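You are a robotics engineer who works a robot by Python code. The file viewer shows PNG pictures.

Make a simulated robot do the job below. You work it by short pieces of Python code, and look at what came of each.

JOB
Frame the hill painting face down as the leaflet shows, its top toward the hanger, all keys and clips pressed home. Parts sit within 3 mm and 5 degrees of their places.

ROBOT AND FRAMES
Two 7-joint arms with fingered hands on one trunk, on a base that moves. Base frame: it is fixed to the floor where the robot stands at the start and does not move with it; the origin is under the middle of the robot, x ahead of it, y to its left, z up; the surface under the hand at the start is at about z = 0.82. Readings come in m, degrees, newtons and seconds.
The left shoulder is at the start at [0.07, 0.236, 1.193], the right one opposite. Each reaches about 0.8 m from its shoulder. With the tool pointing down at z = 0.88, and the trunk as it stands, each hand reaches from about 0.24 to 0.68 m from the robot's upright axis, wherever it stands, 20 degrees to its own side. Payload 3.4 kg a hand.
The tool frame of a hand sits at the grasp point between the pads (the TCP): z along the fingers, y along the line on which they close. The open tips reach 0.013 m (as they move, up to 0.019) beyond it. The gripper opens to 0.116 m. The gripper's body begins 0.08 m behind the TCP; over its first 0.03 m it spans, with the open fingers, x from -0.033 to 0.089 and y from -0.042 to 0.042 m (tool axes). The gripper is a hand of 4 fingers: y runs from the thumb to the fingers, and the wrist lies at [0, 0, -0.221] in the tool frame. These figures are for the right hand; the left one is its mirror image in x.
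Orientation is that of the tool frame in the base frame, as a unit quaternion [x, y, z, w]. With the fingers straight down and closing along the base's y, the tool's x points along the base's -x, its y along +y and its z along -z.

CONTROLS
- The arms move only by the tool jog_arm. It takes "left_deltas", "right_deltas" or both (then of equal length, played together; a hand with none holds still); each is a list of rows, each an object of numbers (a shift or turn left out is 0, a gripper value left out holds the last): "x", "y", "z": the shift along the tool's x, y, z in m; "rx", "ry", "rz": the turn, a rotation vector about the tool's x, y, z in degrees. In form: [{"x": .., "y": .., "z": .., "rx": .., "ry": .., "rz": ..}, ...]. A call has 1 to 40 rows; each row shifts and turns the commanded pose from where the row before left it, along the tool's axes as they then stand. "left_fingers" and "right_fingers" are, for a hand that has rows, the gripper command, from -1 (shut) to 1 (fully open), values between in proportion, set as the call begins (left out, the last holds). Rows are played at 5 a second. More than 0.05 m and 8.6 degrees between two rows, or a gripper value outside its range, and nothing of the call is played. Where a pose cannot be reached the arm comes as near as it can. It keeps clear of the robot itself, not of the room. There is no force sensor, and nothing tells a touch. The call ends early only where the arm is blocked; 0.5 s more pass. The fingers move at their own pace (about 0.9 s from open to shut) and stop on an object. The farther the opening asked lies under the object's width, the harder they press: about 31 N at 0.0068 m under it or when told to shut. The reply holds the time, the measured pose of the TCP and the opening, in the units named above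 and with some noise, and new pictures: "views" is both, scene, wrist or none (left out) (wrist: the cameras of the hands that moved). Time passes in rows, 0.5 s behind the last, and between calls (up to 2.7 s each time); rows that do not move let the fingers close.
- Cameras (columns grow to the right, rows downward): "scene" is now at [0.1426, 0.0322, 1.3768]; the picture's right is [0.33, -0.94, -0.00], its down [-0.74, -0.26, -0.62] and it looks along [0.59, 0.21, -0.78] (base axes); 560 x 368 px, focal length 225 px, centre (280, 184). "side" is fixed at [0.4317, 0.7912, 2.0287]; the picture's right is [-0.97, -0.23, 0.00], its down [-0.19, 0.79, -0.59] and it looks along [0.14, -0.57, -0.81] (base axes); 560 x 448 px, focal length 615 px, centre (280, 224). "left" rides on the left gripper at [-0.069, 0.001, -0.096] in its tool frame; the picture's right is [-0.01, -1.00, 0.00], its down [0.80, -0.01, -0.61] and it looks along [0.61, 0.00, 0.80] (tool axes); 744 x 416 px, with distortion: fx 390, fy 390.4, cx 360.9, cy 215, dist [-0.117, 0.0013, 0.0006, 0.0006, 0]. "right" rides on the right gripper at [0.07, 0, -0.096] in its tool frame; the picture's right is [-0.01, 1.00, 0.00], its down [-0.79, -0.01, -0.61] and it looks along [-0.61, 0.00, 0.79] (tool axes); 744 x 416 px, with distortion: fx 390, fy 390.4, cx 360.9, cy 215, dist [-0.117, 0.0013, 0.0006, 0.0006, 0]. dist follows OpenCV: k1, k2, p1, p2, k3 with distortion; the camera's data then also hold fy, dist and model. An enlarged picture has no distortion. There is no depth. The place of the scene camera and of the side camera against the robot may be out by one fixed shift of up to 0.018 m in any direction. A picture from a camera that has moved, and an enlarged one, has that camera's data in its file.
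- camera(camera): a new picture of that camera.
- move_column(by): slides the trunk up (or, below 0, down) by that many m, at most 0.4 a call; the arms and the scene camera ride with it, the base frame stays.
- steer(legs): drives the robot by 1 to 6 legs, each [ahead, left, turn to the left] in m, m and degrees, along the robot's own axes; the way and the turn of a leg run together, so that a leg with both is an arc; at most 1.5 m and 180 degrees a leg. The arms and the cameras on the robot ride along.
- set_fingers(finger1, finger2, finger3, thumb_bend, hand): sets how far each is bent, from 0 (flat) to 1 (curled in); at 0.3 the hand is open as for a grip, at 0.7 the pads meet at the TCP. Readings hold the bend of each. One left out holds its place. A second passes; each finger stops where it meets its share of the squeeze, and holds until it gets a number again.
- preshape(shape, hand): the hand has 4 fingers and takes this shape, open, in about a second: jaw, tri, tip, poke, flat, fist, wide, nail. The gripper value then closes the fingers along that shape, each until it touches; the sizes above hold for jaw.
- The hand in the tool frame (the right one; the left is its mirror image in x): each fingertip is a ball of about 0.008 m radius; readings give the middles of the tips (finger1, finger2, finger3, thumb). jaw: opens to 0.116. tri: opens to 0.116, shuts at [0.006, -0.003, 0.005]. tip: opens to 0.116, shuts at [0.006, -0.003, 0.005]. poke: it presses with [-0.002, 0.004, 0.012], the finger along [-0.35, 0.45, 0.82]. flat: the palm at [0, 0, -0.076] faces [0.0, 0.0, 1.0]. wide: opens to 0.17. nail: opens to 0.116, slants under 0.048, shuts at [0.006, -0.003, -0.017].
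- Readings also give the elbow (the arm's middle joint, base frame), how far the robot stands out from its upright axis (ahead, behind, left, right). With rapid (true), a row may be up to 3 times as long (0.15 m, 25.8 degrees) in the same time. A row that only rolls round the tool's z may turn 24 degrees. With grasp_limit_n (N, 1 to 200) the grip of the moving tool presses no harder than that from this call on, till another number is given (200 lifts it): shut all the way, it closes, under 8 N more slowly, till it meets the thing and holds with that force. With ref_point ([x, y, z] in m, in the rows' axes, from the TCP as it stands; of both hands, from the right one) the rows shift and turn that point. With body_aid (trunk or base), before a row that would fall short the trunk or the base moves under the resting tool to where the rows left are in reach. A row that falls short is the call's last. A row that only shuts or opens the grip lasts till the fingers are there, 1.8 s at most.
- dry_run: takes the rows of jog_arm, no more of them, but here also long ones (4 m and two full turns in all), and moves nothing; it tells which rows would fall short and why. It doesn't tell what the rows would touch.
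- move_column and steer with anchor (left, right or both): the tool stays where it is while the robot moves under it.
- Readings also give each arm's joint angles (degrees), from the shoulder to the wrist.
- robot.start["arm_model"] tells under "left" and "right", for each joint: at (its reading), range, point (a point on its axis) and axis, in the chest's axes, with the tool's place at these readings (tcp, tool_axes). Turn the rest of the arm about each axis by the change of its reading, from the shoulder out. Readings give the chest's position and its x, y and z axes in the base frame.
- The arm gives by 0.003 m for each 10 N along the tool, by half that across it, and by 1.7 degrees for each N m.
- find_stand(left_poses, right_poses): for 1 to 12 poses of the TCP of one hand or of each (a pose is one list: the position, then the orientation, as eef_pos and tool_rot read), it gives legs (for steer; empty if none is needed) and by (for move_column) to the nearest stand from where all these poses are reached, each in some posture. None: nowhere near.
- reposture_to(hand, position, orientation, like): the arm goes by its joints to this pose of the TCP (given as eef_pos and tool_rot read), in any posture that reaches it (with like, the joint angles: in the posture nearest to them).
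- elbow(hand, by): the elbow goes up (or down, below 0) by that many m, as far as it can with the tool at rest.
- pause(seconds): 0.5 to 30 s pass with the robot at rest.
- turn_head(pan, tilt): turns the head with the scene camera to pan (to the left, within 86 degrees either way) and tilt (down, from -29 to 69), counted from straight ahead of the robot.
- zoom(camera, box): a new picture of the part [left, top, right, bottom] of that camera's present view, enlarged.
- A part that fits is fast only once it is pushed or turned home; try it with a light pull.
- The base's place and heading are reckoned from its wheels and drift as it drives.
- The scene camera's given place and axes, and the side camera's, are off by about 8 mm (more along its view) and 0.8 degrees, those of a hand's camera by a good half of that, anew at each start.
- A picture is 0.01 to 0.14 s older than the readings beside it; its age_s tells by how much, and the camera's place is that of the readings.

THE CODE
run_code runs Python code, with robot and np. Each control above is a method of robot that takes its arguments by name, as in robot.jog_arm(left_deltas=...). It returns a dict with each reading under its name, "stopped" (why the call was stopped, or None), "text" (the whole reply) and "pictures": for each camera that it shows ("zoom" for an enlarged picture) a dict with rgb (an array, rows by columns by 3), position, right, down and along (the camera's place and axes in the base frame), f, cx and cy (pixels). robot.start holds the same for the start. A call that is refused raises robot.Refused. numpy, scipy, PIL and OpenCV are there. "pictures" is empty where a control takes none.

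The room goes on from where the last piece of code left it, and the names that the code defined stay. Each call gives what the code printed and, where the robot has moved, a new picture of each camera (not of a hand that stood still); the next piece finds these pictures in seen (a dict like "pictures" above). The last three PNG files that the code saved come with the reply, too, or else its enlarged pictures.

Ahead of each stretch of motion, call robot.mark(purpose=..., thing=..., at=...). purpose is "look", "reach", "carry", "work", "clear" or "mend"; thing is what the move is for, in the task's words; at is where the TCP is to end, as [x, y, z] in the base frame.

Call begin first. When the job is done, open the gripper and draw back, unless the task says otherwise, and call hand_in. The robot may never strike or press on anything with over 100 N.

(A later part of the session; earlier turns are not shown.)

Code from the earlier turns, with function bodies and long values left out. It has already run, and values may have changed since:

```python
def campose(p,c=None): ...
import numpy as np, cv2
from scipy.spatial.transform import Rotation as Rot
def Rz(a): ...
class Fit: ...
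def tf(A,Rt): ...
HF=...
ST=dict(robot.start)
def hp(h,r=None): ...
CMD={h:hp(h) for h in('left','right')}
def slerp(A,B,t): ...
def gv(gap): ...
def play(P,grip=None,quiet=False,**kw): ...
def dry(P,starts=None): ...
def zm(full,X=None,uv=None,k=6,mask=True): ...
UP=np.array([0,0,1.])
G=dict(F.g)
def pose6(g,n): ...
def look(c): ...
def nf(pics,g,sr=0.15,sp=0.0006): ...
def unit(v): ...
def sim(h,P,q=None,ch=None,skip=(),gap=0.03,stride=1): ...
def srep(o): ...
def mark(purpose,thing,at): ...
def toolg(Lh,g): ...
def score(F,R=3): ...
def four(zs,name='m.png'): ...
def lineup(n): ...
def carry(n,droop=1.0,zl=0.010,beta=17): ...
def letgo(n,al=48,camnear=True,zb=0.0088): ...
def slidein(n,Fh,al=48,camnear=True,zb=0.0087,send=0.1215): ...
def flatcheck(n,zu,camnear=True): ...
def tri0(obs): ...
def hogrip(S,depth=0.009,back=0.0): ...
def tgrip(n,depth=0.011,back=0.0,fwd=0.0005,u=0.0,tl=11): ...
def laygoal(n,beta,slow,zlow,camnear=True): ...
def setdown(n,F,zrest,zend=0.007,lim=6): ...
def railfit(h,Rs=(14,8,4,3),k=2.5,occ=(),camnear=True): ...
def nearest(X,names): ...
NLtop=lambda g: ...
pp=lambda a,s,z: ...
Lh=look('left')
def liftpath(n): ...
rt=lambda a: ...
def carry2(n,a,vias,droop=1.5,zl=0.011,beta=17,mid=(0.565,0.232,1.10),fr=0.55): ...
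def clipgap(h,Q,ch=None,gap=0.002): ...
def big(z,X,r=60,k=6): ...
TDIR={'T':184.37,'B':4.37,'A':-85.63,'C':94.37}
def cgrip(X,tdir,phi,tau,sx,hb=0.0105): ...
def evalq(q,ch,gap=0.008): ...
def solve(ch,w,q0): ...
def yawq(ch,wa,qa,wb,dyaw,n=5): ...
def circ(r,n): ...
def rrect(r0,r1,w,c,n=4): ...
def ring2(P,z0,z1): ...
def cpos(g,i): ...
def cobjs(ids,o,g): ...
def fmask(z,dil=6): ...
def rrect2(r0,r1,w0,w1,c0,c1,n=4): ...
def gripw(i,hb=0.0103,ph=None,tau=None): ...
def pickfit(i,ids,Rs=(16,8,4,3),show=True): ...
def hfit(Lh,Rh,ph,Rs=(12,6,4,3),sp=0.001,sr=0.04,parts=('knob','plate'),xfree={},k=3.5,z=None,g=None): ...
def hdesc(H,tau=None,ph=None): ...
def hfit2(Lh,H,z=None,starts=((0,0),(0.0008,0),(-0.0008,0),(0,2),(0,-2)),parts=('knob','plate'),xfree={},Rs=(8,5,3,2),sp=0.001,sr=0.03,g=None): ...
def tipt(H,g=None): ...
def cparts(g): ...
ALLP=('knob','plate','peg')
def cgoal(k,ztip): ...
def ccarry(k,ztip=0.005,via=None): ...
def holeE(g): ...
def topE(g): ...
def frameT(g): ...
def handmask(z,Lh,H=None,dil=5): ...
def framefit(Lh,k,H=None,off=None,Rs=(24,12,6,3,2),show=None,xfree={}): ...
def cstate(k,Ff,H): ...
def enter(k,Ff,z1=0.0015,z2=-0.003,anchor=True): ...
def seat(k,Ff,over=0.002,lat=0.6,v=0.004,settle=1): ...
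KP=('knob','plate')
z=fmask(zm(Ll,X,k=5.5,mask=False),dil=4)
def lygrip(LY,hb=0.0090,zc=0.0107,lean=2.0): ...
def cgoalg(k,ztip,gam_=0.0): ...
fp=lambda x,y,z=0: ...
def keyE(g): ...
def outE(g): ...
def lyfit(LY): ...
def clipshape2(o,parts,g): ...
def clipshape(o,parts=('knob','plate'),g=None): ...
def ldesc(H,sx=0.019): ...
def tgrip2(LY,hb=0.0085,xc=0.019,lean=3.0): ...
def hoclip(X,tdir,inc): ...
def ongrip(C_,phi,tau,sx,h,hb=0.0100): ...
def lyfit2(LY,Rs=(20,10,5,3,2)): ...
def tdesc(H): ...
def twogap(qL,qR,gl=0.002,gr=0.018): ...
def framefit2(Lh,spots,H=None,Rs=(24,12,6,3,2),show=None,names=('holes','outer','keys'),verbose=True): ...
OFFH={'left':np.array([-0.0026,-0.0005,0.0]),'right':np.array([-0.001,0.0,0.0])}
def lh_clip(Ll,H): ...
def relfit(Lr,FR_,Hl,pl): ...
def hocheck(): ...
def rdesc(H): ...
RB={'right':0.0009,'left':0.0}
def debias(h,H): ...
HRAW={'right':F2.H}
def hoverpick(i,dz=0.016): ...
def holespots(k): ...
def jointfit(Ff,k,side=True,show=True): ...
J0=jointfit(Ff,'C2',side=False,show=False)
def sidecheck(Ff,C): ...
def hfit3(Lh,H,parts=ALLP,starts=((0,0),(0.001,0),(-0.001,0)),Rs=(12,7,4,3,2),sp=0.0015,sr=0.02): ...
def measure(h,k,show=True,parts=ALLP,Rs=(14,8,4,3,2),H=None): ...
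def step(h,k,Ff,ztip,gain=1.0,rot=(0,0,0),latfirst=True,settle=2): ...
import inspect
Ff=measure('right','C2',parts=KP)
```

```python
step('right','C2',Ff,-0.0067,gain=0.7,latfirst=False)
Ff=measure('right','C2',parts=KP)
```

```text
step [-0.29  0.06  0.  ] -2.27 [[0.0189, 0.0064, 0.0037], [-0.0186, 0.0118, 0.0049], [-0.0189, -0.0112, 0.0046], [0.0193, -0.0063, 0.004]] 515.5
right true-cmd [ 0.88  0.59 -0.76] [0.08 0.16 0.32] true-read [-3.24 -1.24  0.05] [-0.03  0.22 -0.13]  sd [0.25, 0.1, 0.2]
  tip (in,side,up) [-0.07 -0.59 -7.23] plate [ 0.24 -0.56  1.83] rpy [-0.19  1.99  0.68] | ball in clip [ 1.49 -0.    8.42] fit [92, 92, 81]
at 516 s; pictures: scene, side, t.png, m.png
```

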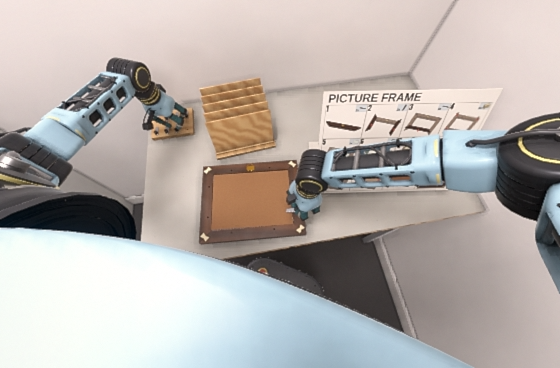

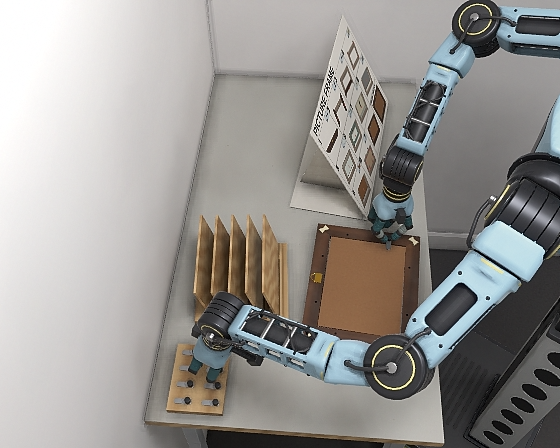

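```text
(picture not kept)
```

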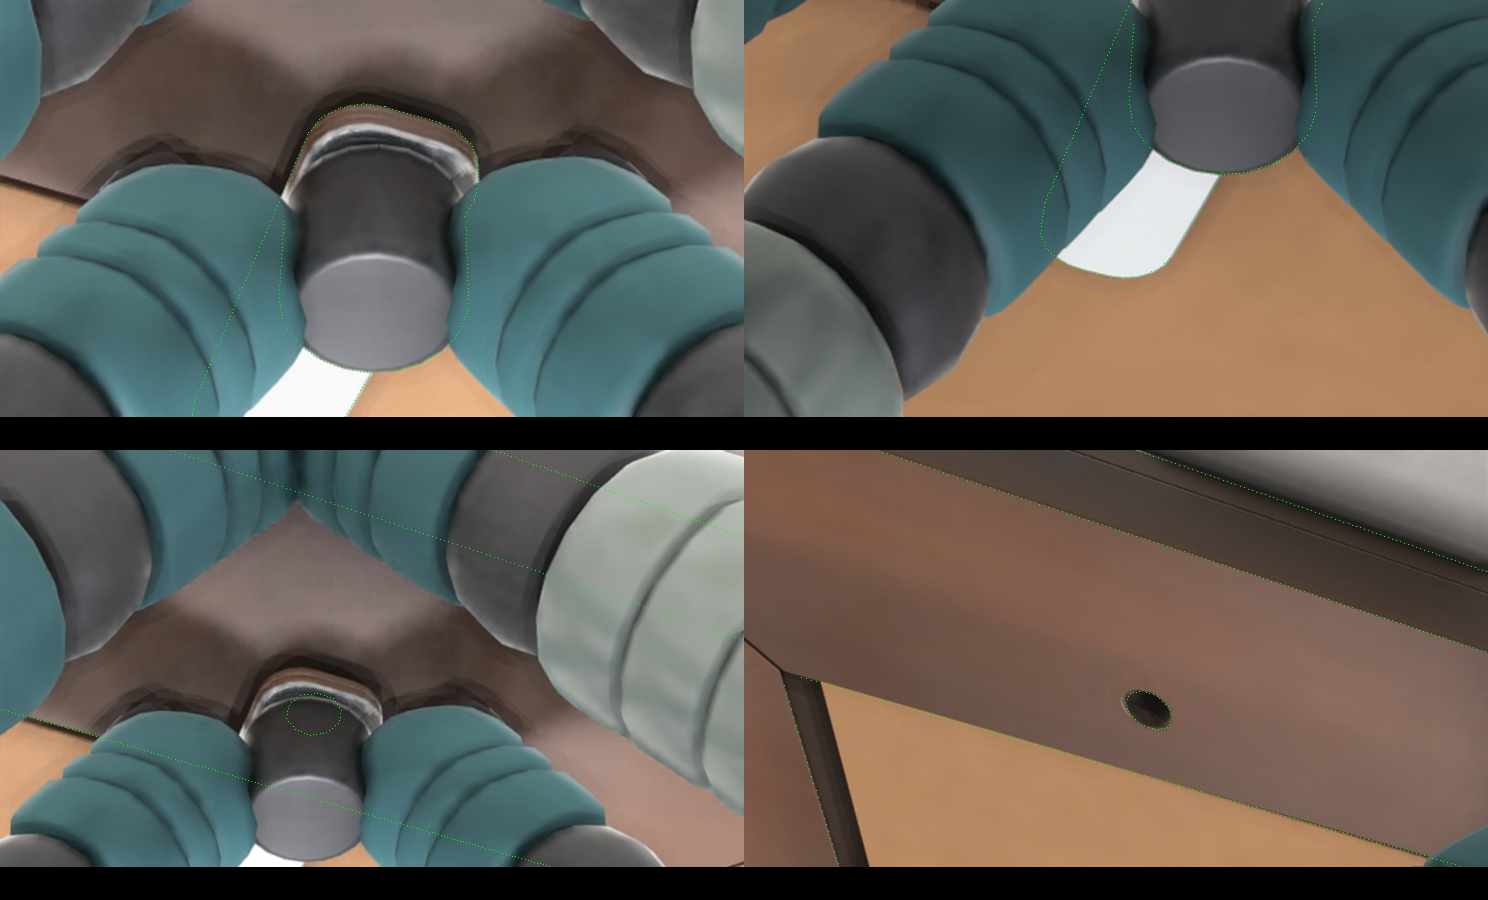

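```python
def expectH(h,k,zplate,pitch=0.0,t=None):
    p,Rm=hp(h); p=p+OFFH[h] if t is None else t; Rg=Rz(np.radians(TDIR[k[0]])); Ro=Rg@Rot.from_rotvec([0,np.radians(pitch),0]).as_matrix(); po=HF[k](G)+UP*zplate
    return Rm.T@Ro,Rm.T@(po-p)
print(OFFH, gv(0.018))
OFFH['right']=np.array([-0.0032,-0.001,0.0003])
p,Rm=CMD['right']; tgt=p+UP*0.0142
mark('work','press the first clip home',tgt)
play({'right':[(p,Rm),(p,Rm),(p+UP*0.006,Rm),(tgt,Rm),(tgt,Rm)]},{'right':gv(0.018)},quiet=True)
print(ST['right_fingertips'],ST['time_s'])
Ff=measure('right','C2',parts=KP,H=expectH('right','C2',0.0015,2.5))
```

```text
{'left': array([-0.0026, -0.0005,  0.    ]), 'right': array([-0.0026, -0.0007,  0.0002])} -0.6896551724137931
[[0.0187, 0.0176, 0.0054], [-0.0194, 0.0177, 0.005], [-0.019, -0.0176, 0.004], [0.0187, -0.0171, 0.005]] 517.4
right true-cmd [-0.44 -0.34 -1.58] [ 0.13 -0.06  0.23] true-read [-2.64 -0.9  -1.07] [ 0.02 -0.01 -0.15]  sd [0.22, 0.08, 0.16]
  tip (in,side,up) [-0.55  0.3  -8.24] plate [-0.12  0.32  0.82] rpy [-0.23  2.73 -4.28] | ball in clip [ 0.21  0.47 22.77] fit [106, 105, 98]
at 517 s; pictures: scene, right, side, t.png, m.png
```

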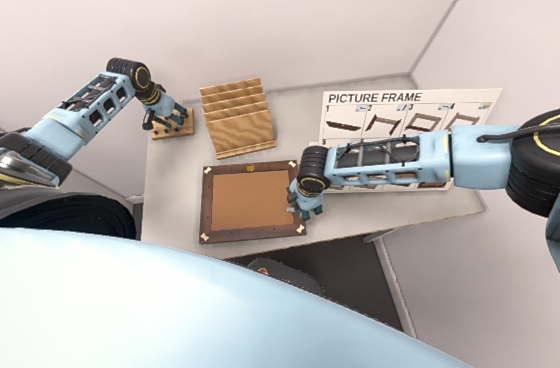

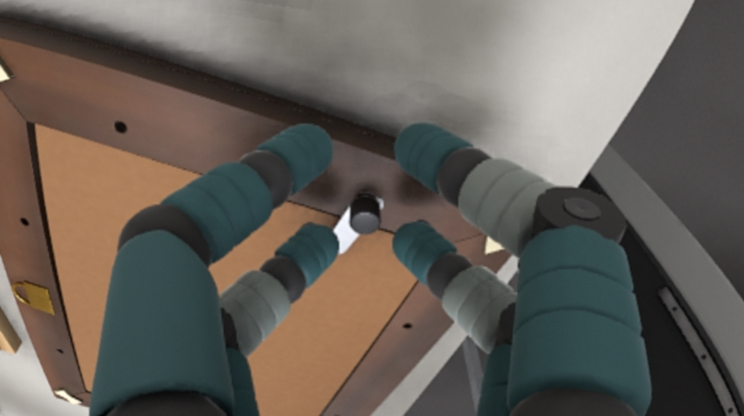

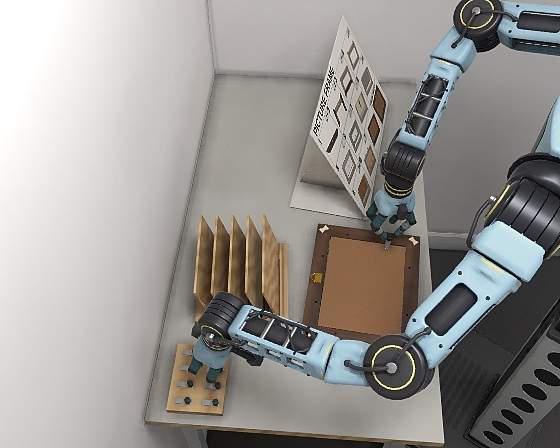

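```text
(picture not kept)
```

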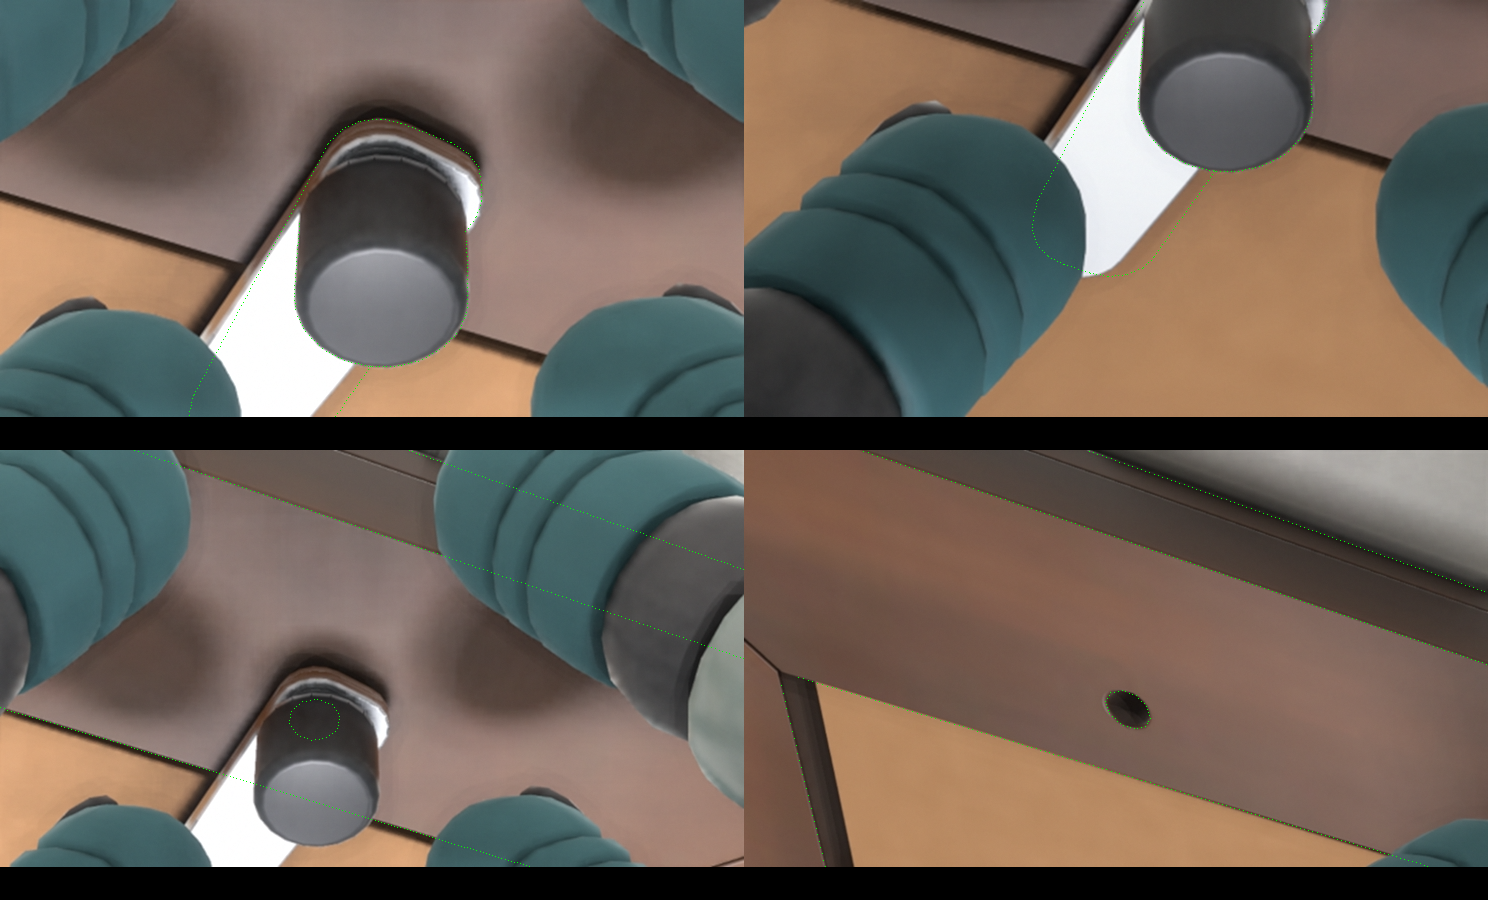

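```python
def expectH(h,k,zplate,pitch=0.0,yaw=0.0,t=None):
    p,Rm=hp(h); p=p+OFFH[h] if t is None else t; Rg=Rz(np.radians(TDIR[k[0]]+yaw)); Ro=Rg@Rot.from_rotvec([0,np.radians(pitch),0]).as_matrix(); po=HF[k](G)+UP*zplate
    return Rm.T@Ro,Rm.T@(po-p)
Ff=measure('right','C2',parts=KP,H=expectH('right','C2',0.001,2.5,-8,t=Ff.t))
```

```text
right true-cmd [-0.43 -0.33 -1.59] [ 0.12 -0.06  0.24] true-read [-2.63 -0.9  -1.07] [ 0.01 -0.01 -0.15]  sd [0.22, 0.08, 0.15]
  tip (in,side,up) [-0.46  0.08 -7.9 ] plate [-0.24  0.14  1.16] rpy [-0.5   1.32 -9.81] | ball in clip [ 0.83  0.69 22.41] fit [167, 167, 118]
at 517 s; pictures: t.png, m.png
```

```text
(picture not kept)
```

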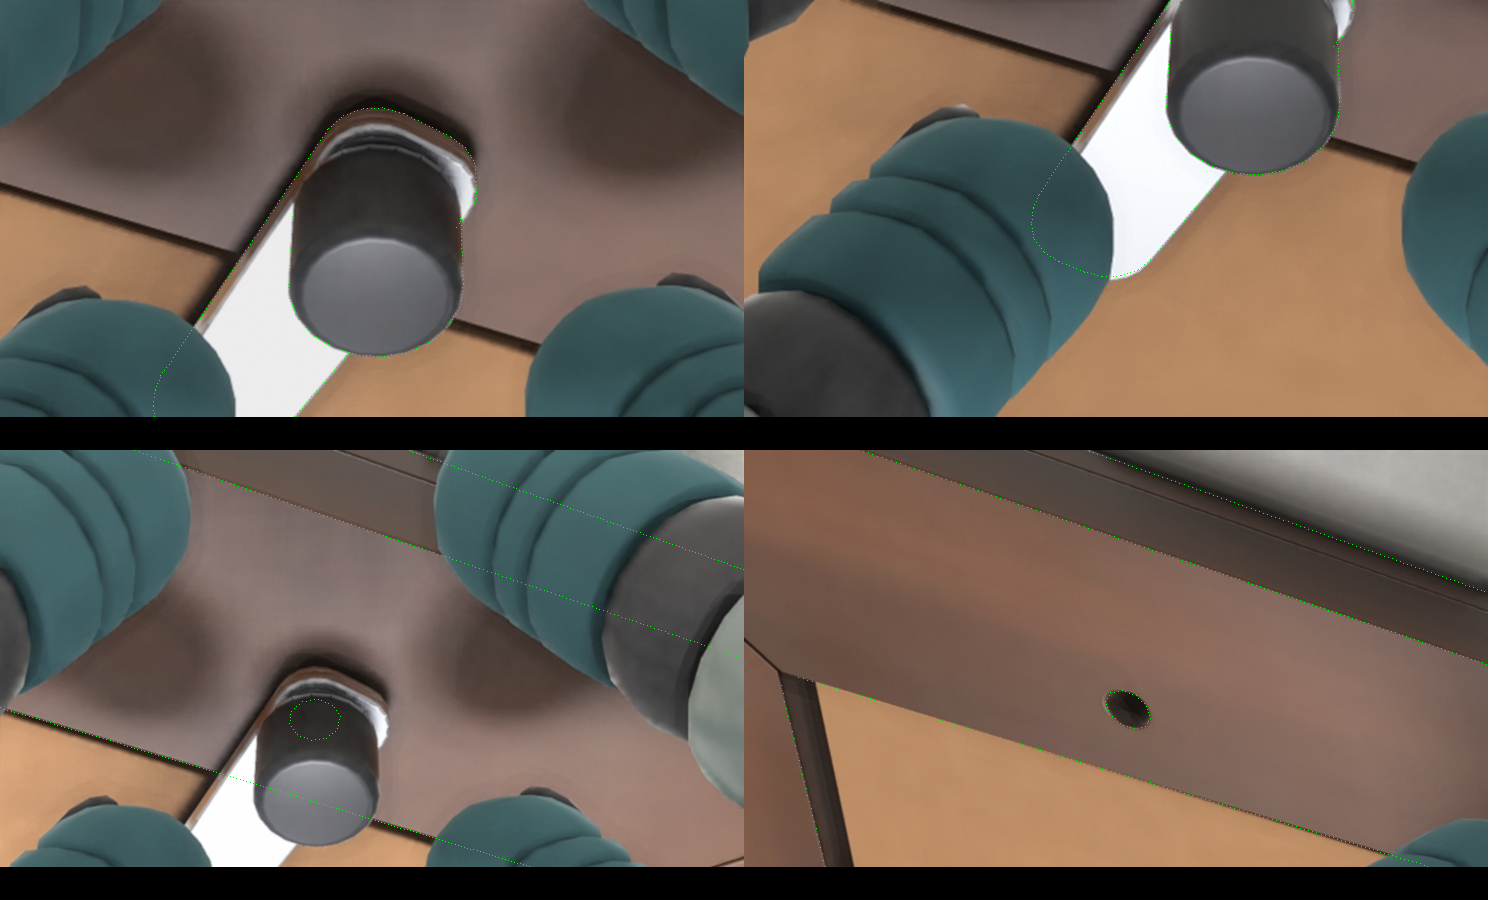

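```python
BALL=np.array([-0.019,0,0.005]); BB={'right':0.0010,'left':0.0}
def ballgoal(h,k,Ff,hball,dyaw=0.0,at=None):
    """commanded pose that brings the pair's middle over the hole at hball above the rail, hand yawed by dyaw from the measured pose"""
    p,Rm=CMD[h]; off=(Ff.t+Ff.Rt@BALL)-(p+Rm@BALL); R2=Rz(np.radians(dyaw))@Rm
    fw=unit((R2[:,0]*(-1 if h=='right' else 1))*[1,1,0]); X=(HF[k](G) if at is None else at)*[1,1,0]+UP*(HF[k](G)[2]+hball)+fw*BB[h]
    return X-off-R2@BALL,R2
w0=ballgoal('right','C2',Ff,0.0236,-5); w1=ballgoal('right','C2',Ff,0.0193,-5); w2=ballgoal('right','C2',Ff,0.0186,4.8)
print([(w[0]-CMD['right'][0]).round(4) for w in (w0,w1,w2)])
print(srep(sim('right',[w0,w1,w2],gap=0.002)), dry({'right':[w0,w1,(w1[0],slerp(w1[1],w2[1],0.5)),w2]}))
```

```text
[array([-0.001 , -0.0009,  0.0001]), array([-0.001 , -0.0009, -0.0042]), array([ 0.0018,  0.0005, -0.0049])]
({'e': 0.0, 'lim': 20.745, 'leaf': 0.041, 'table': 0.066}, [83.0, -1.0, -126.0, 91.0, 80.0, -53.0, -135.0]) every row is in reach
at 517 s; pictures: scene, side
```

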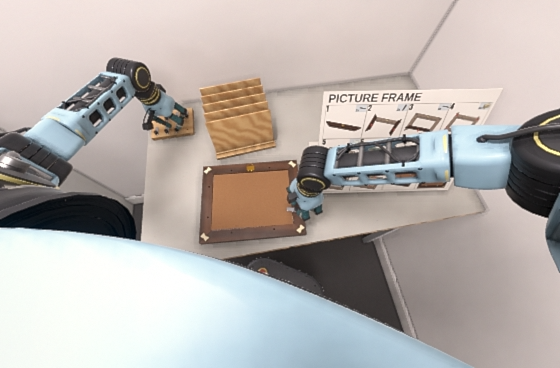

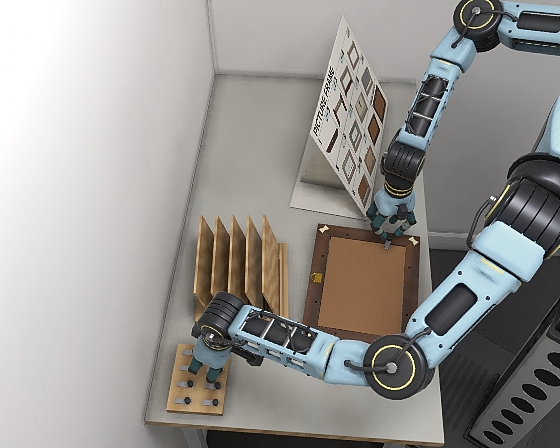

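```python
mark('work','turn the first clip square and press it home',w1[0])
play({'right':[w0,w0,((w0[0]+w1[0])/2,w0[1]),w1,w1]},{'right':-1},quiet=True,grasp_limit_n=10)
print(ST['right_fingertips'],ST['time_s'])
Ff=measure('right','C2',parts=KP,H=expectH('right','C2',0.0012,1.3,-9.8))
```

```text
[[0.0195, 0.0071, 0.0051], [-0.0186, 0.0048, 0.0046], [-0.0194, -0.0059, 0.0036], [0.0195, -0.0043, 0.0054]] 518.7
right true-cmd [ 0.32  0.78 -0.25] [0.05 0.3  0.1 ] true-read [-2.35 -0.66 -0.38] [-0.12  0.06 -0.04]  sd [0.25, 0.09, 0.19]
  tip (in,side,up) [-0.51 -0.27 -7.42] plate [-0.28 -0.72  1.64] rpy [ 2.74  1.67 -9.06] | ball in clip [ 1.62  1.38 19.05] fit [88, 88, 88]
at 519 s; pictures: scene, right, side, t.png, m.png
```

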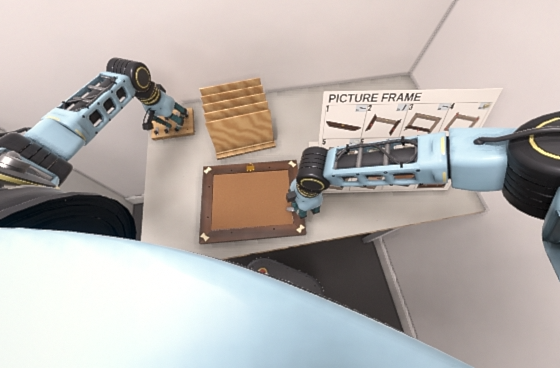

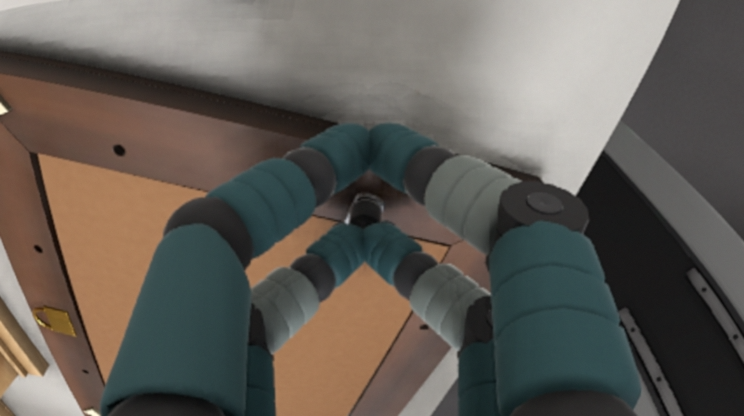

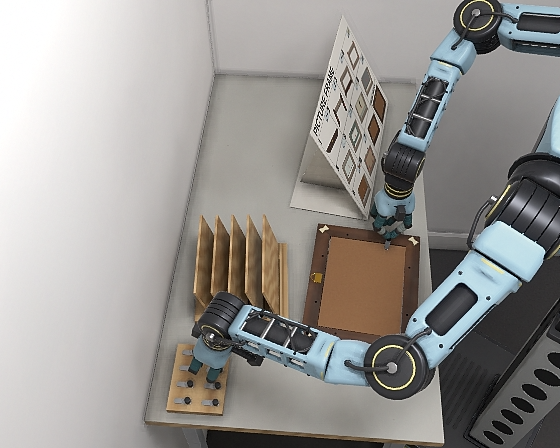

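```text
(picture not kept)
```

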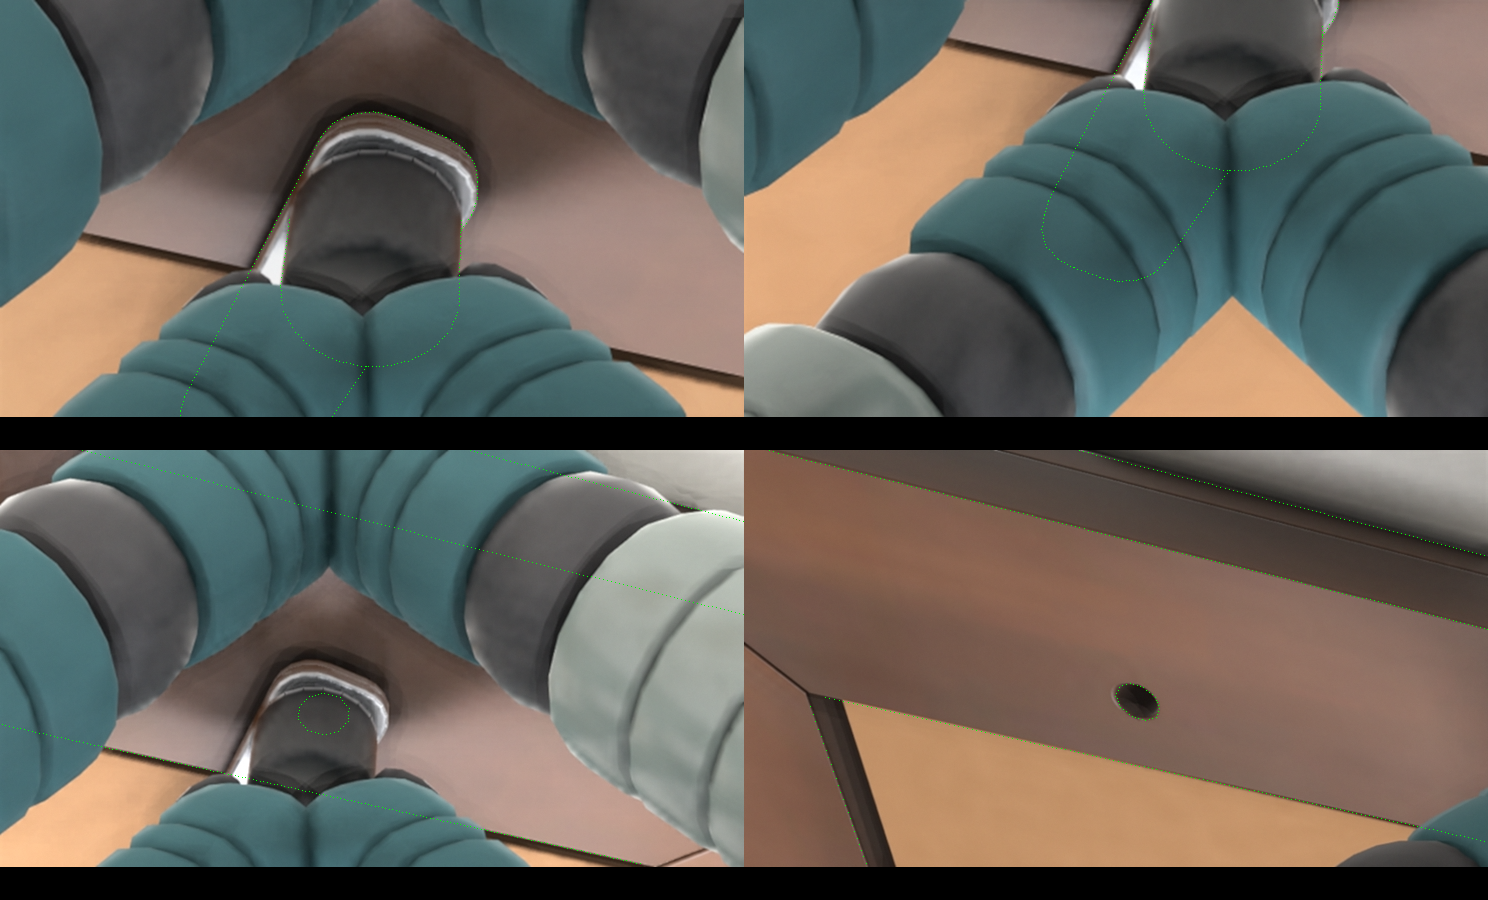

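```python
def twist(h,Ff,dyaw,dz,n=3,settle=2,lat=(0,0,0),first=0.6):
    p,Rm=CMD[h]; b=p+Rm@BALL; P=[]
    for t in np.linspace(0,1,n+1)[1:]:
        R2=Rz(np.radians(dyaw*t))@Rm; P.append((b+np.array(lat)*t+UP*dz*(first+(1-first)*t)-R2@BALL,R2))
    if first>0: P=[(p+UP*dz*first,Rm)]+P
    play({h:P+[P[-1]]*settle},quiet=True); print('twist',dyaw,dz,ST[h+'_fingertips'],ST['time_s'],'give',((hp(h)[0]+OFFH[h]-CMD[h][0])*1000).round(1))
H0=HRAW['right']
twist('right',Ff,9.5,-0.0015)
Ff=measure('right','C2',parts=KP,H=H0)
```

```text
twist 9.5 -0.0015 [[0.0195, 0.0071, 0.0051], [-0.0186, 0.0048, 0.0046], [-0.0194, -0.0059, 0.0036], [0.0195, -0.0043, 0.0054]] 520.0 give [ 0.5  0.5 -0.4]
right true-cmd [-1.2   1.08 -0.21] [-0.04  0.27  0.25] true-read [-4.94 -0.45  0.46] [ 0.    0.14 -0.32]  sd [0.27, 0.11, 0.22]
  tip (in,side,up) [-0.34  0.15 -9.28] plate [ 0.   -0.1  -0.22] rpy [ 1.56  2.17 -2.33] | ball in clip [ 1.61  1.68 19.44] fit [40, 37, 36]
at 520 s; pictures: scene, right, side, t.png, m.png
```

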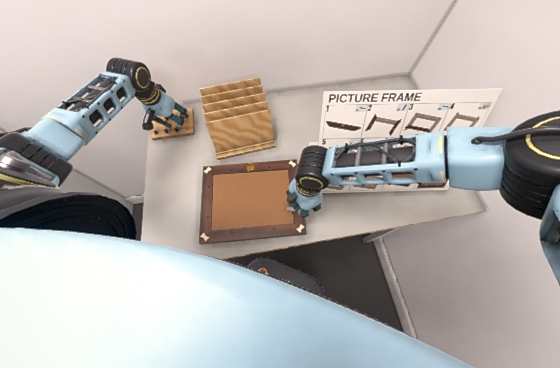

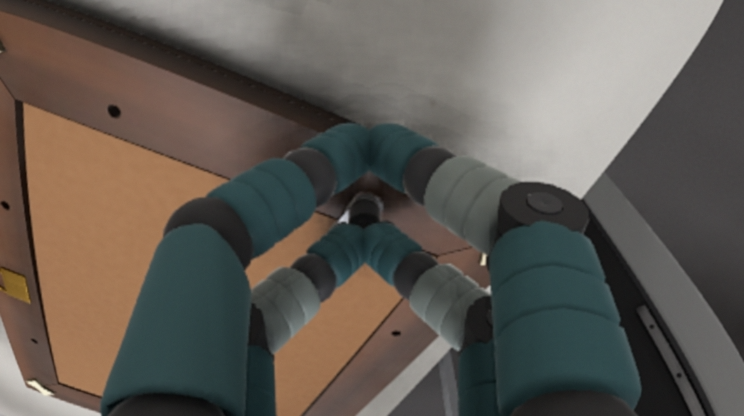

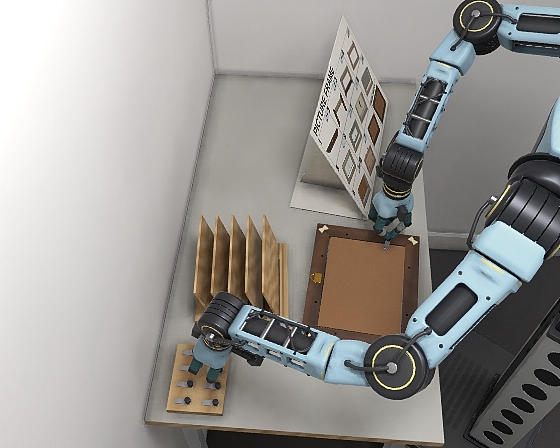

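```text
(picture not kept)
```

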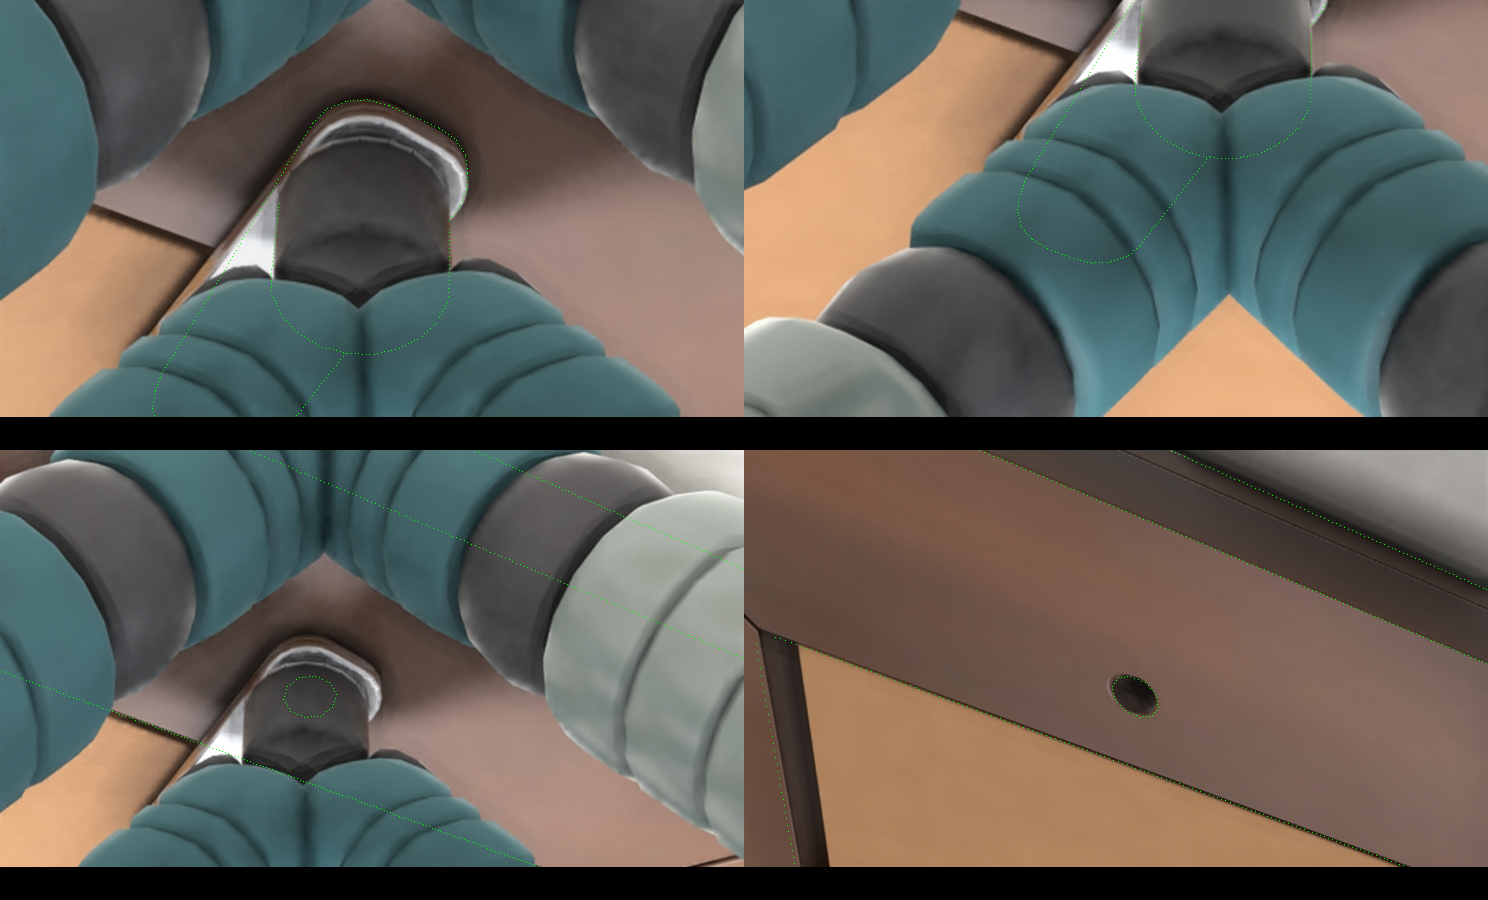

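```python
Ff=measure('right','C2',parts=KP,H=expectH('right','C2',0.0012,1.3,-9.5,t=hp('right')[0]+np.array([-0.004,-0.0006,0.0003])))
```

```text
right true-cmd [-1.22  1.08 -0.16] [-0.06  0.27  0.23] true-read [-4.96 -0.45  0.52] [-0.02  0.15 -0.33]  sd [0.27, 0.11, 0.21]
  tip (in,side,up) [ 0.51 -0.04 -8.28] plate [ 0.68 -0.07  0.78] rpy [ 0.07  1.09 -8.99] | ball in clip [ 1.2   1.3  18.47] fit [72, 72, 16]
at 520 s; pictures: t.png, m.png
```

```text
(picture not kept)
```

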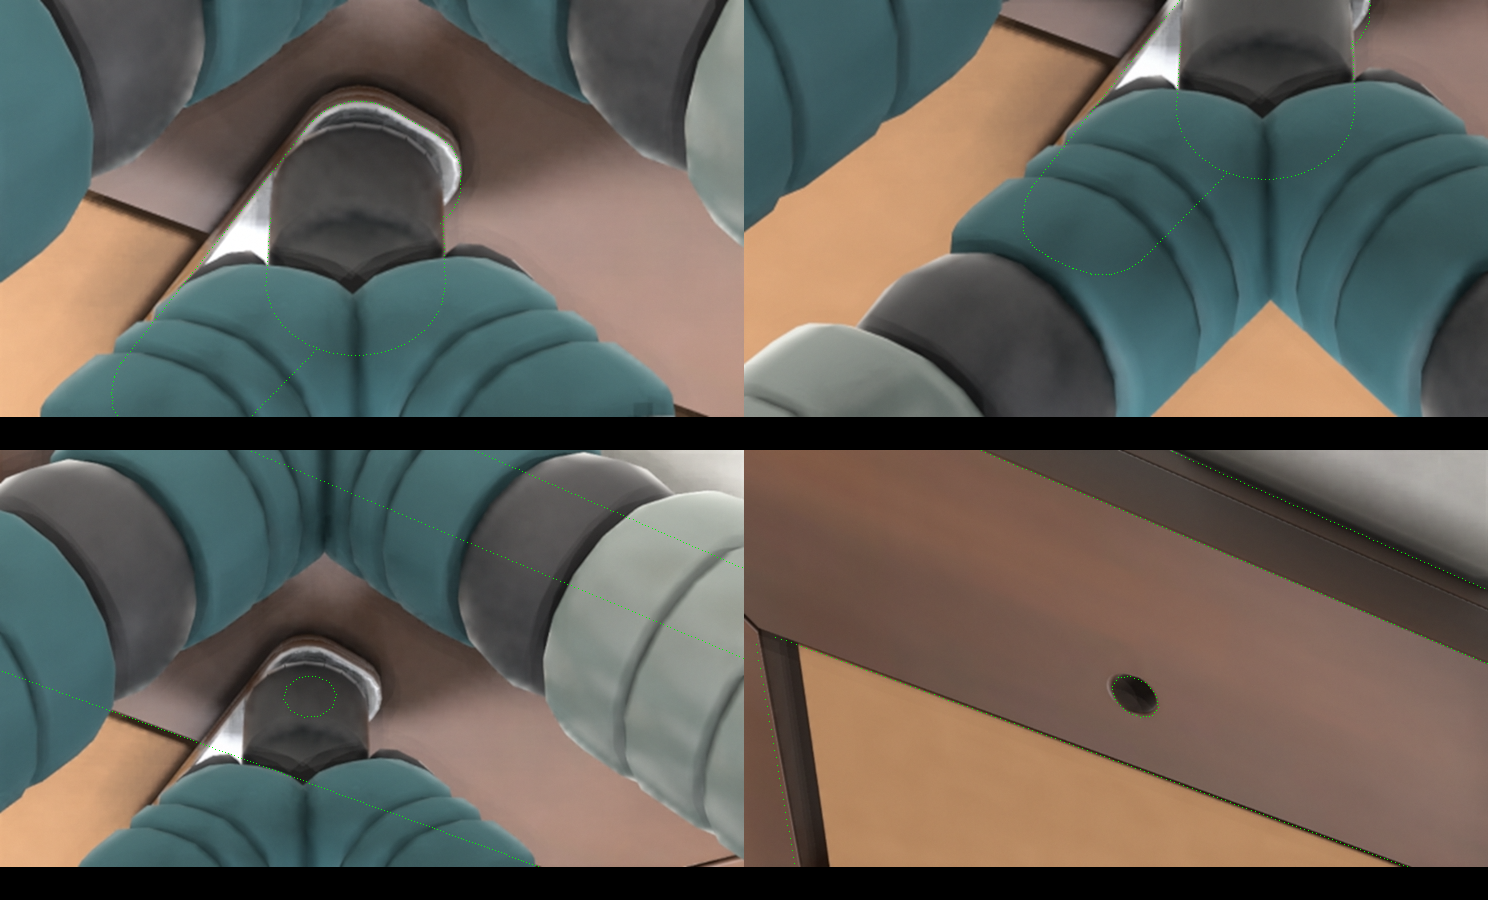

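```python
twist('right',Ff,9.0,-0.0017,first=1.0)
def seated(h,k,yaws=(0,),zs=(0.0,0.0013),show=True,off=None):
    """clip standing in its hole: frame first (several starts), then the clip"""
    Lh=look(h); best=None; dn=campose(Lh)[1][:,1]; H0=expectH(h,k,0.001,0,yaws[0])
    Ff=framefit2(Lh,holespots(k),H0,Rs=(20,10,5,3,2),verbose=False); return Lh,Ff
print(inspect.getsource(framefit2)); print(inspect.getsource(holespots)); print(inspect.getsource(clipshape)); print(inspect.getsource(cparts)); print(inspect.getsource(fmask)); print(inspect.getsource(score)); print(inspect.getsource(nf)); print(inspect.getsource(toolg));  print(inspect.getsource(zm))
Lh=look('right'); z=zm(Lh,HF['C2'](G)+UP*0.003,k=5.5,mask=False); four([z['rgb']])
```

```text
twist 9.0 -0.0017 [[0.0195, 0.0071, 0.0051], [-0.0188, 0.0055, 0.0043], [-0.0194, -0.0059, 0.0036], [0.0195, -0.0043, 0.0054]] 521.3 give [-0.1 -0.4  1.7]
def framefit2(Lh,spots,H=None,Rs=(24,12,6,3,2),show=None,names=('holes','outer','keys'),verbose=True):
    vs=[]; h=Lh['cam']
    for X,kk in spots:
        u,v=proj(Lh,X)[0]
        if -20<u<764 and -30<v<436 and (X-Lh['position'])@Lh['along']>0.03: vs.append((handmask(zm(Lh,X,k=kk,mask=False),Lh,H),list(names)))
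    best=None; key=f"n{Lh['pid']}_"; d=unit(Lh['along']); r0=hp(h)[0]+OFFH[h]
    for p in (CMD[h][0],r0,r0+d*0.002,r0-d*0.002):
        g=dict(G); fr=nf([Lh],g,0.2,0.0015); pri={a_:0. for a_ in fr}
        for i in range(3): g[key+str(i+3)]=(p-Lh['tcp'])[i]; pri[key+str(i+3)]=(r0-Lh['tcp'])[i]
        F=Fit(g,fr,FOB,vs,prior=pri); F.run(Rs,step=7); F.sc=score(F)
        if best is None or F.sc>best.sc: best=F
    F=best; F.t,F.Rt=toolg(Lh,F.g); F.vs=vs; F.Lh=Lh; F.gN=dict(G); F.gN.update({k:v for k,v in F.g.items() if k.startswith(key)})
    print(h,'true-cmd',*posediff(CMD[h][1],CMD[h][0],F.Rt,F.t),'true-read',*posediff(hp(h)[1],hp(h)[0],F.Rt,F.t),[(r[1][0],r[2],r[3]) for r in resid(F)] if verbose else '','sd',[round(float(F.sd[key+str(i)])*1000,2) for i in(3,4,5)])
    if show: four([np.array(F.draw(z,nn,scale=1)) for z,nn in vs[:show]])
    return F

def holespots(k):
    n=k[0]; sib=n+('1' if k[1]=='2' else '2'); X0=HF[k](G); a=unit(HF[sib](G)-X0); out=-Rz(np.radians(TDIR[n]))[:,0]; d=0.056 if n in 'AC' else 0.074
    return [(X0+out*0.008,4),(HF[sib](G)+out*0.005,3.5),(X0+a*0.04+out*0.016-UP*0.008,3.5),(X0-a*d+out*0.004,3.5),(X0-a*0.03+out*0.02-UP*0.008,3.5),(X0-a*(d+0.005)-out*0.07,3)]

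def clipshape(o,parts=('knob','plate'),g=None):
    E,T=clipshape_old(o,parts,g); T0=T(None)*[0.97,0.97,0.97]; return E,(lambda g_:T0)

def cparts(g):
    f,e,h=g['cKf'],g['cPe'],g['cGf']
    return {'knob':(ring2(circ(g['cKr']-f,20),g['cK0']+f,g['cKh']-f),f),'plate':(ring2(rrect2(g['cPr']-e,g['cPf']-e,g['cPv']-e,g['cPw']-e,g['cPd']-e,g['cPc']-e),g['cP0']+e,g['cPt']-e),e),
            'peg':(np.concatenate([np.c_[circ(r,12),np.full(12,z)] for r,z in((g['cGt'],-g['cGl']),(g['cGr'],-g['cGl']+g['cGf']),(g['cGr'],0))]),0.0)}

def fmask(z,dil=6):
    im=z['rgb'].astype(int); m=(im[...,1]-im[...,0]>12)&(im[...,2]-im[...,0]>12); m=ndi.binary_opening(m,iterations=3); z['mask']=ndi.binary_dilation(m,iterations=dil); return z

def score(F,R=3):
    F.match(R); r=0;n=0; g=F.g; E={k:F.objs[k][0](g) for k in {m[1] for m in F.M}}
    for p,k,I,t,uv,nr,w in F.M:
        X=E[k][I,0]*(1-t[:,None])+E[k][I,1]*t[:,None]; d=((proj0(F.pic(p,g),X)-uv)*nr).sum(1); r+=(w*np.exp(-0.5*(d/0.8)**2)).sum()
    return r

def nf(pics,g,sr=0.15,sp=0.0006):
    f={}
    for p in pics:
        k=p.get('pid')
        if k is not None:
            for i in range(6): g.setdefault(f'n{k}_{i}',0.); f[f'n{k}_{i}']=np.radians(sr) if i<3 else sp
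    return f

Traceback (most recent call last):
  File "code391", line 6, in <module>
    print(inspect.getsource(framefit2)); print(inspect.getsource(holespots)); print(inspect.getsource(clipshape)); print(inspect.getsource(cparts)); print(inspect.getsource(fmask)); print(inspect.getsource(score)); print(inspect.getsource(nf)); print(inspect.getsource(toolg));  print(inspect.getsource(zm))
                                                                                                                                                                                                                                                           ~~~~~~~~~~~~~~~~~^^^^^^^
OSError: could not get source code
at 521 s; pictures: scene, right, side
```

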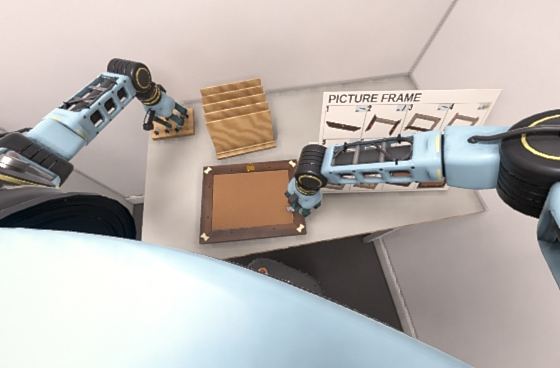

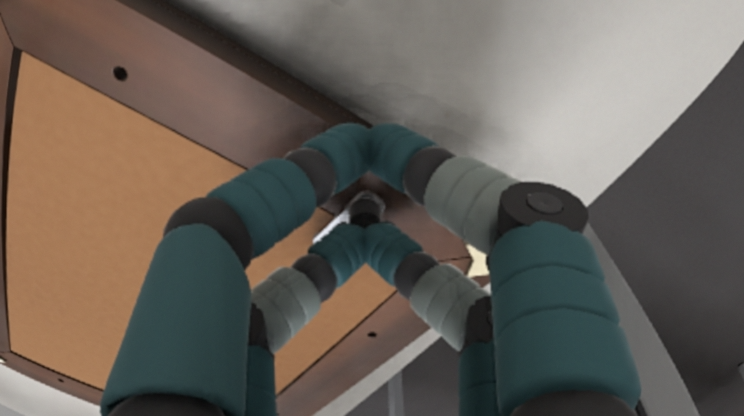

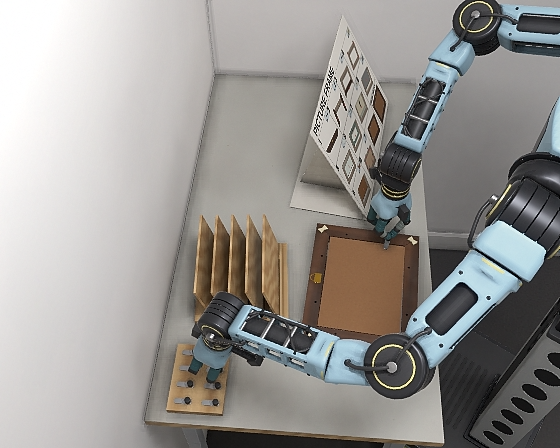

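```python
def seated(h,k,yaws=(0,),zs=(0.0,0.0013),show=True,sxy=0.0003,Rs=(10,6,4,3,2)):
    """clip standing in its hole: frame first, then the clip from several starts"""
    Lh=look(h); Ff=framefit2(Lh,holespots(k),expectH(h,k,0.001,0,yaws[0]),Rs=(20,10,5,3,2),verbose=False); Rg=Rz(np.radians(TDIR[k[0]])); X=HF[k](G); out=[]
    toL=lambda R_,p_:(Lh['Rt']@Ff.Rt.T@R_,Lh['tcp']+Lh['Rt']@Ff.Rt.T@(p_-Ff.t)); o=campose(Lh)[0]
    R0,p0=toL(Rg@Rz(np.radians(yaws[0])),X); vs=[fmask(zm(Lh,p0+R0@c,k=5.5,mask=False),dil=4) for c in([0.0,0,0.002],[0.021,0,0.002])]
    sh=clipshape(R0.T@(o-p0),KP); ob={'H':(lambda g:tf(sh[0](g),pose6(g,'H')),lambda g:tf(sh[1](g),pose6(g,'H')))}
    for yw in yaws:
        for z0 in zs:
            R0,p0=toL(Rg@Rz(np.radians(yw)),X+UP*z0); gg=dict(G); gg.update(HR0=R0,Hrx=0.,Hry=0.,Hrz=0.,Hpx=p0[0],Hpy=p0[1],Hpz=p0[2])
            F=Fit(gg,{'Hrx':0.015,'Hry':0.015,'Hrz':0.05,'Hpx':sxy,'Hpy':sxy,'Hpz':0.0008},ob,[(z,['H']) for z in vs]); F.run(Rs,step=5); F.sc=score(F); Ro,po=pose6(F.g,'H')
            F.H=debias(h,(Lh['Rt'].T@Ro,Lh['Rt'].T@(po-Lh['tcp']))); Ro,po=Ff.Rt@F.H[0],Ff.t+Ff.Rt@F.H[1]; F.C=(Ro,po); F.plate=Rg.T@(po-X)*1000; F.rpy=np.degrees(Rot.from_matrix(Rg.T@Ro).as_rotvec()); out.append(F)
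    out.sort(key=lambda F:-F.sc); F=out[0]; Ff.H,Ff.C,Ff.plate,Ff.rpy=F.H,F.C,F.plate,F.rpy; Ff.ball=Rg.T@(Ff.t+Ff.Rt@BALL-X)*1000
    for f_ in out[:3]: print('   plate',f_.plate.round(2),'rpy',f_.rpy.round(2),round(f_.sc))
    print('   ball over hole',Ff.ball.round(2))
    if show: four([np.array(F.draw(z_,['H'],scale=1)) for z_ in vs]+[np.array(Ff.draw(z_,['holes','rails','keys'],scale=1)) for z_,_ in Ff.vs[:2]])
    return Ff
Ff=seated('right','C2',yaws=(-9,-5,-13))
```

```text
right true-cmd [-2.12  0.88  1.11] [-0.16  0.08  0.16] true-read [-5.21  0.29 -0.31] [-0.55 -0.12 -0.02]  sd [0.2, 0.09, 0.13]
   plate [-0.32  0.09 -0.34] rpy [ 0.2  0.2 -9.2] 123
   plate [-0.14  0.16  1.26] rpy [-0.15  0.16 -9.01] 107
   plate [0.07 0.33 0.79] rpy [-0.25  0.85 -8.63] 106
   ball over hole [ 2.27  1.85 18.75]
at 521 s; pictures: t.png, m.png
```

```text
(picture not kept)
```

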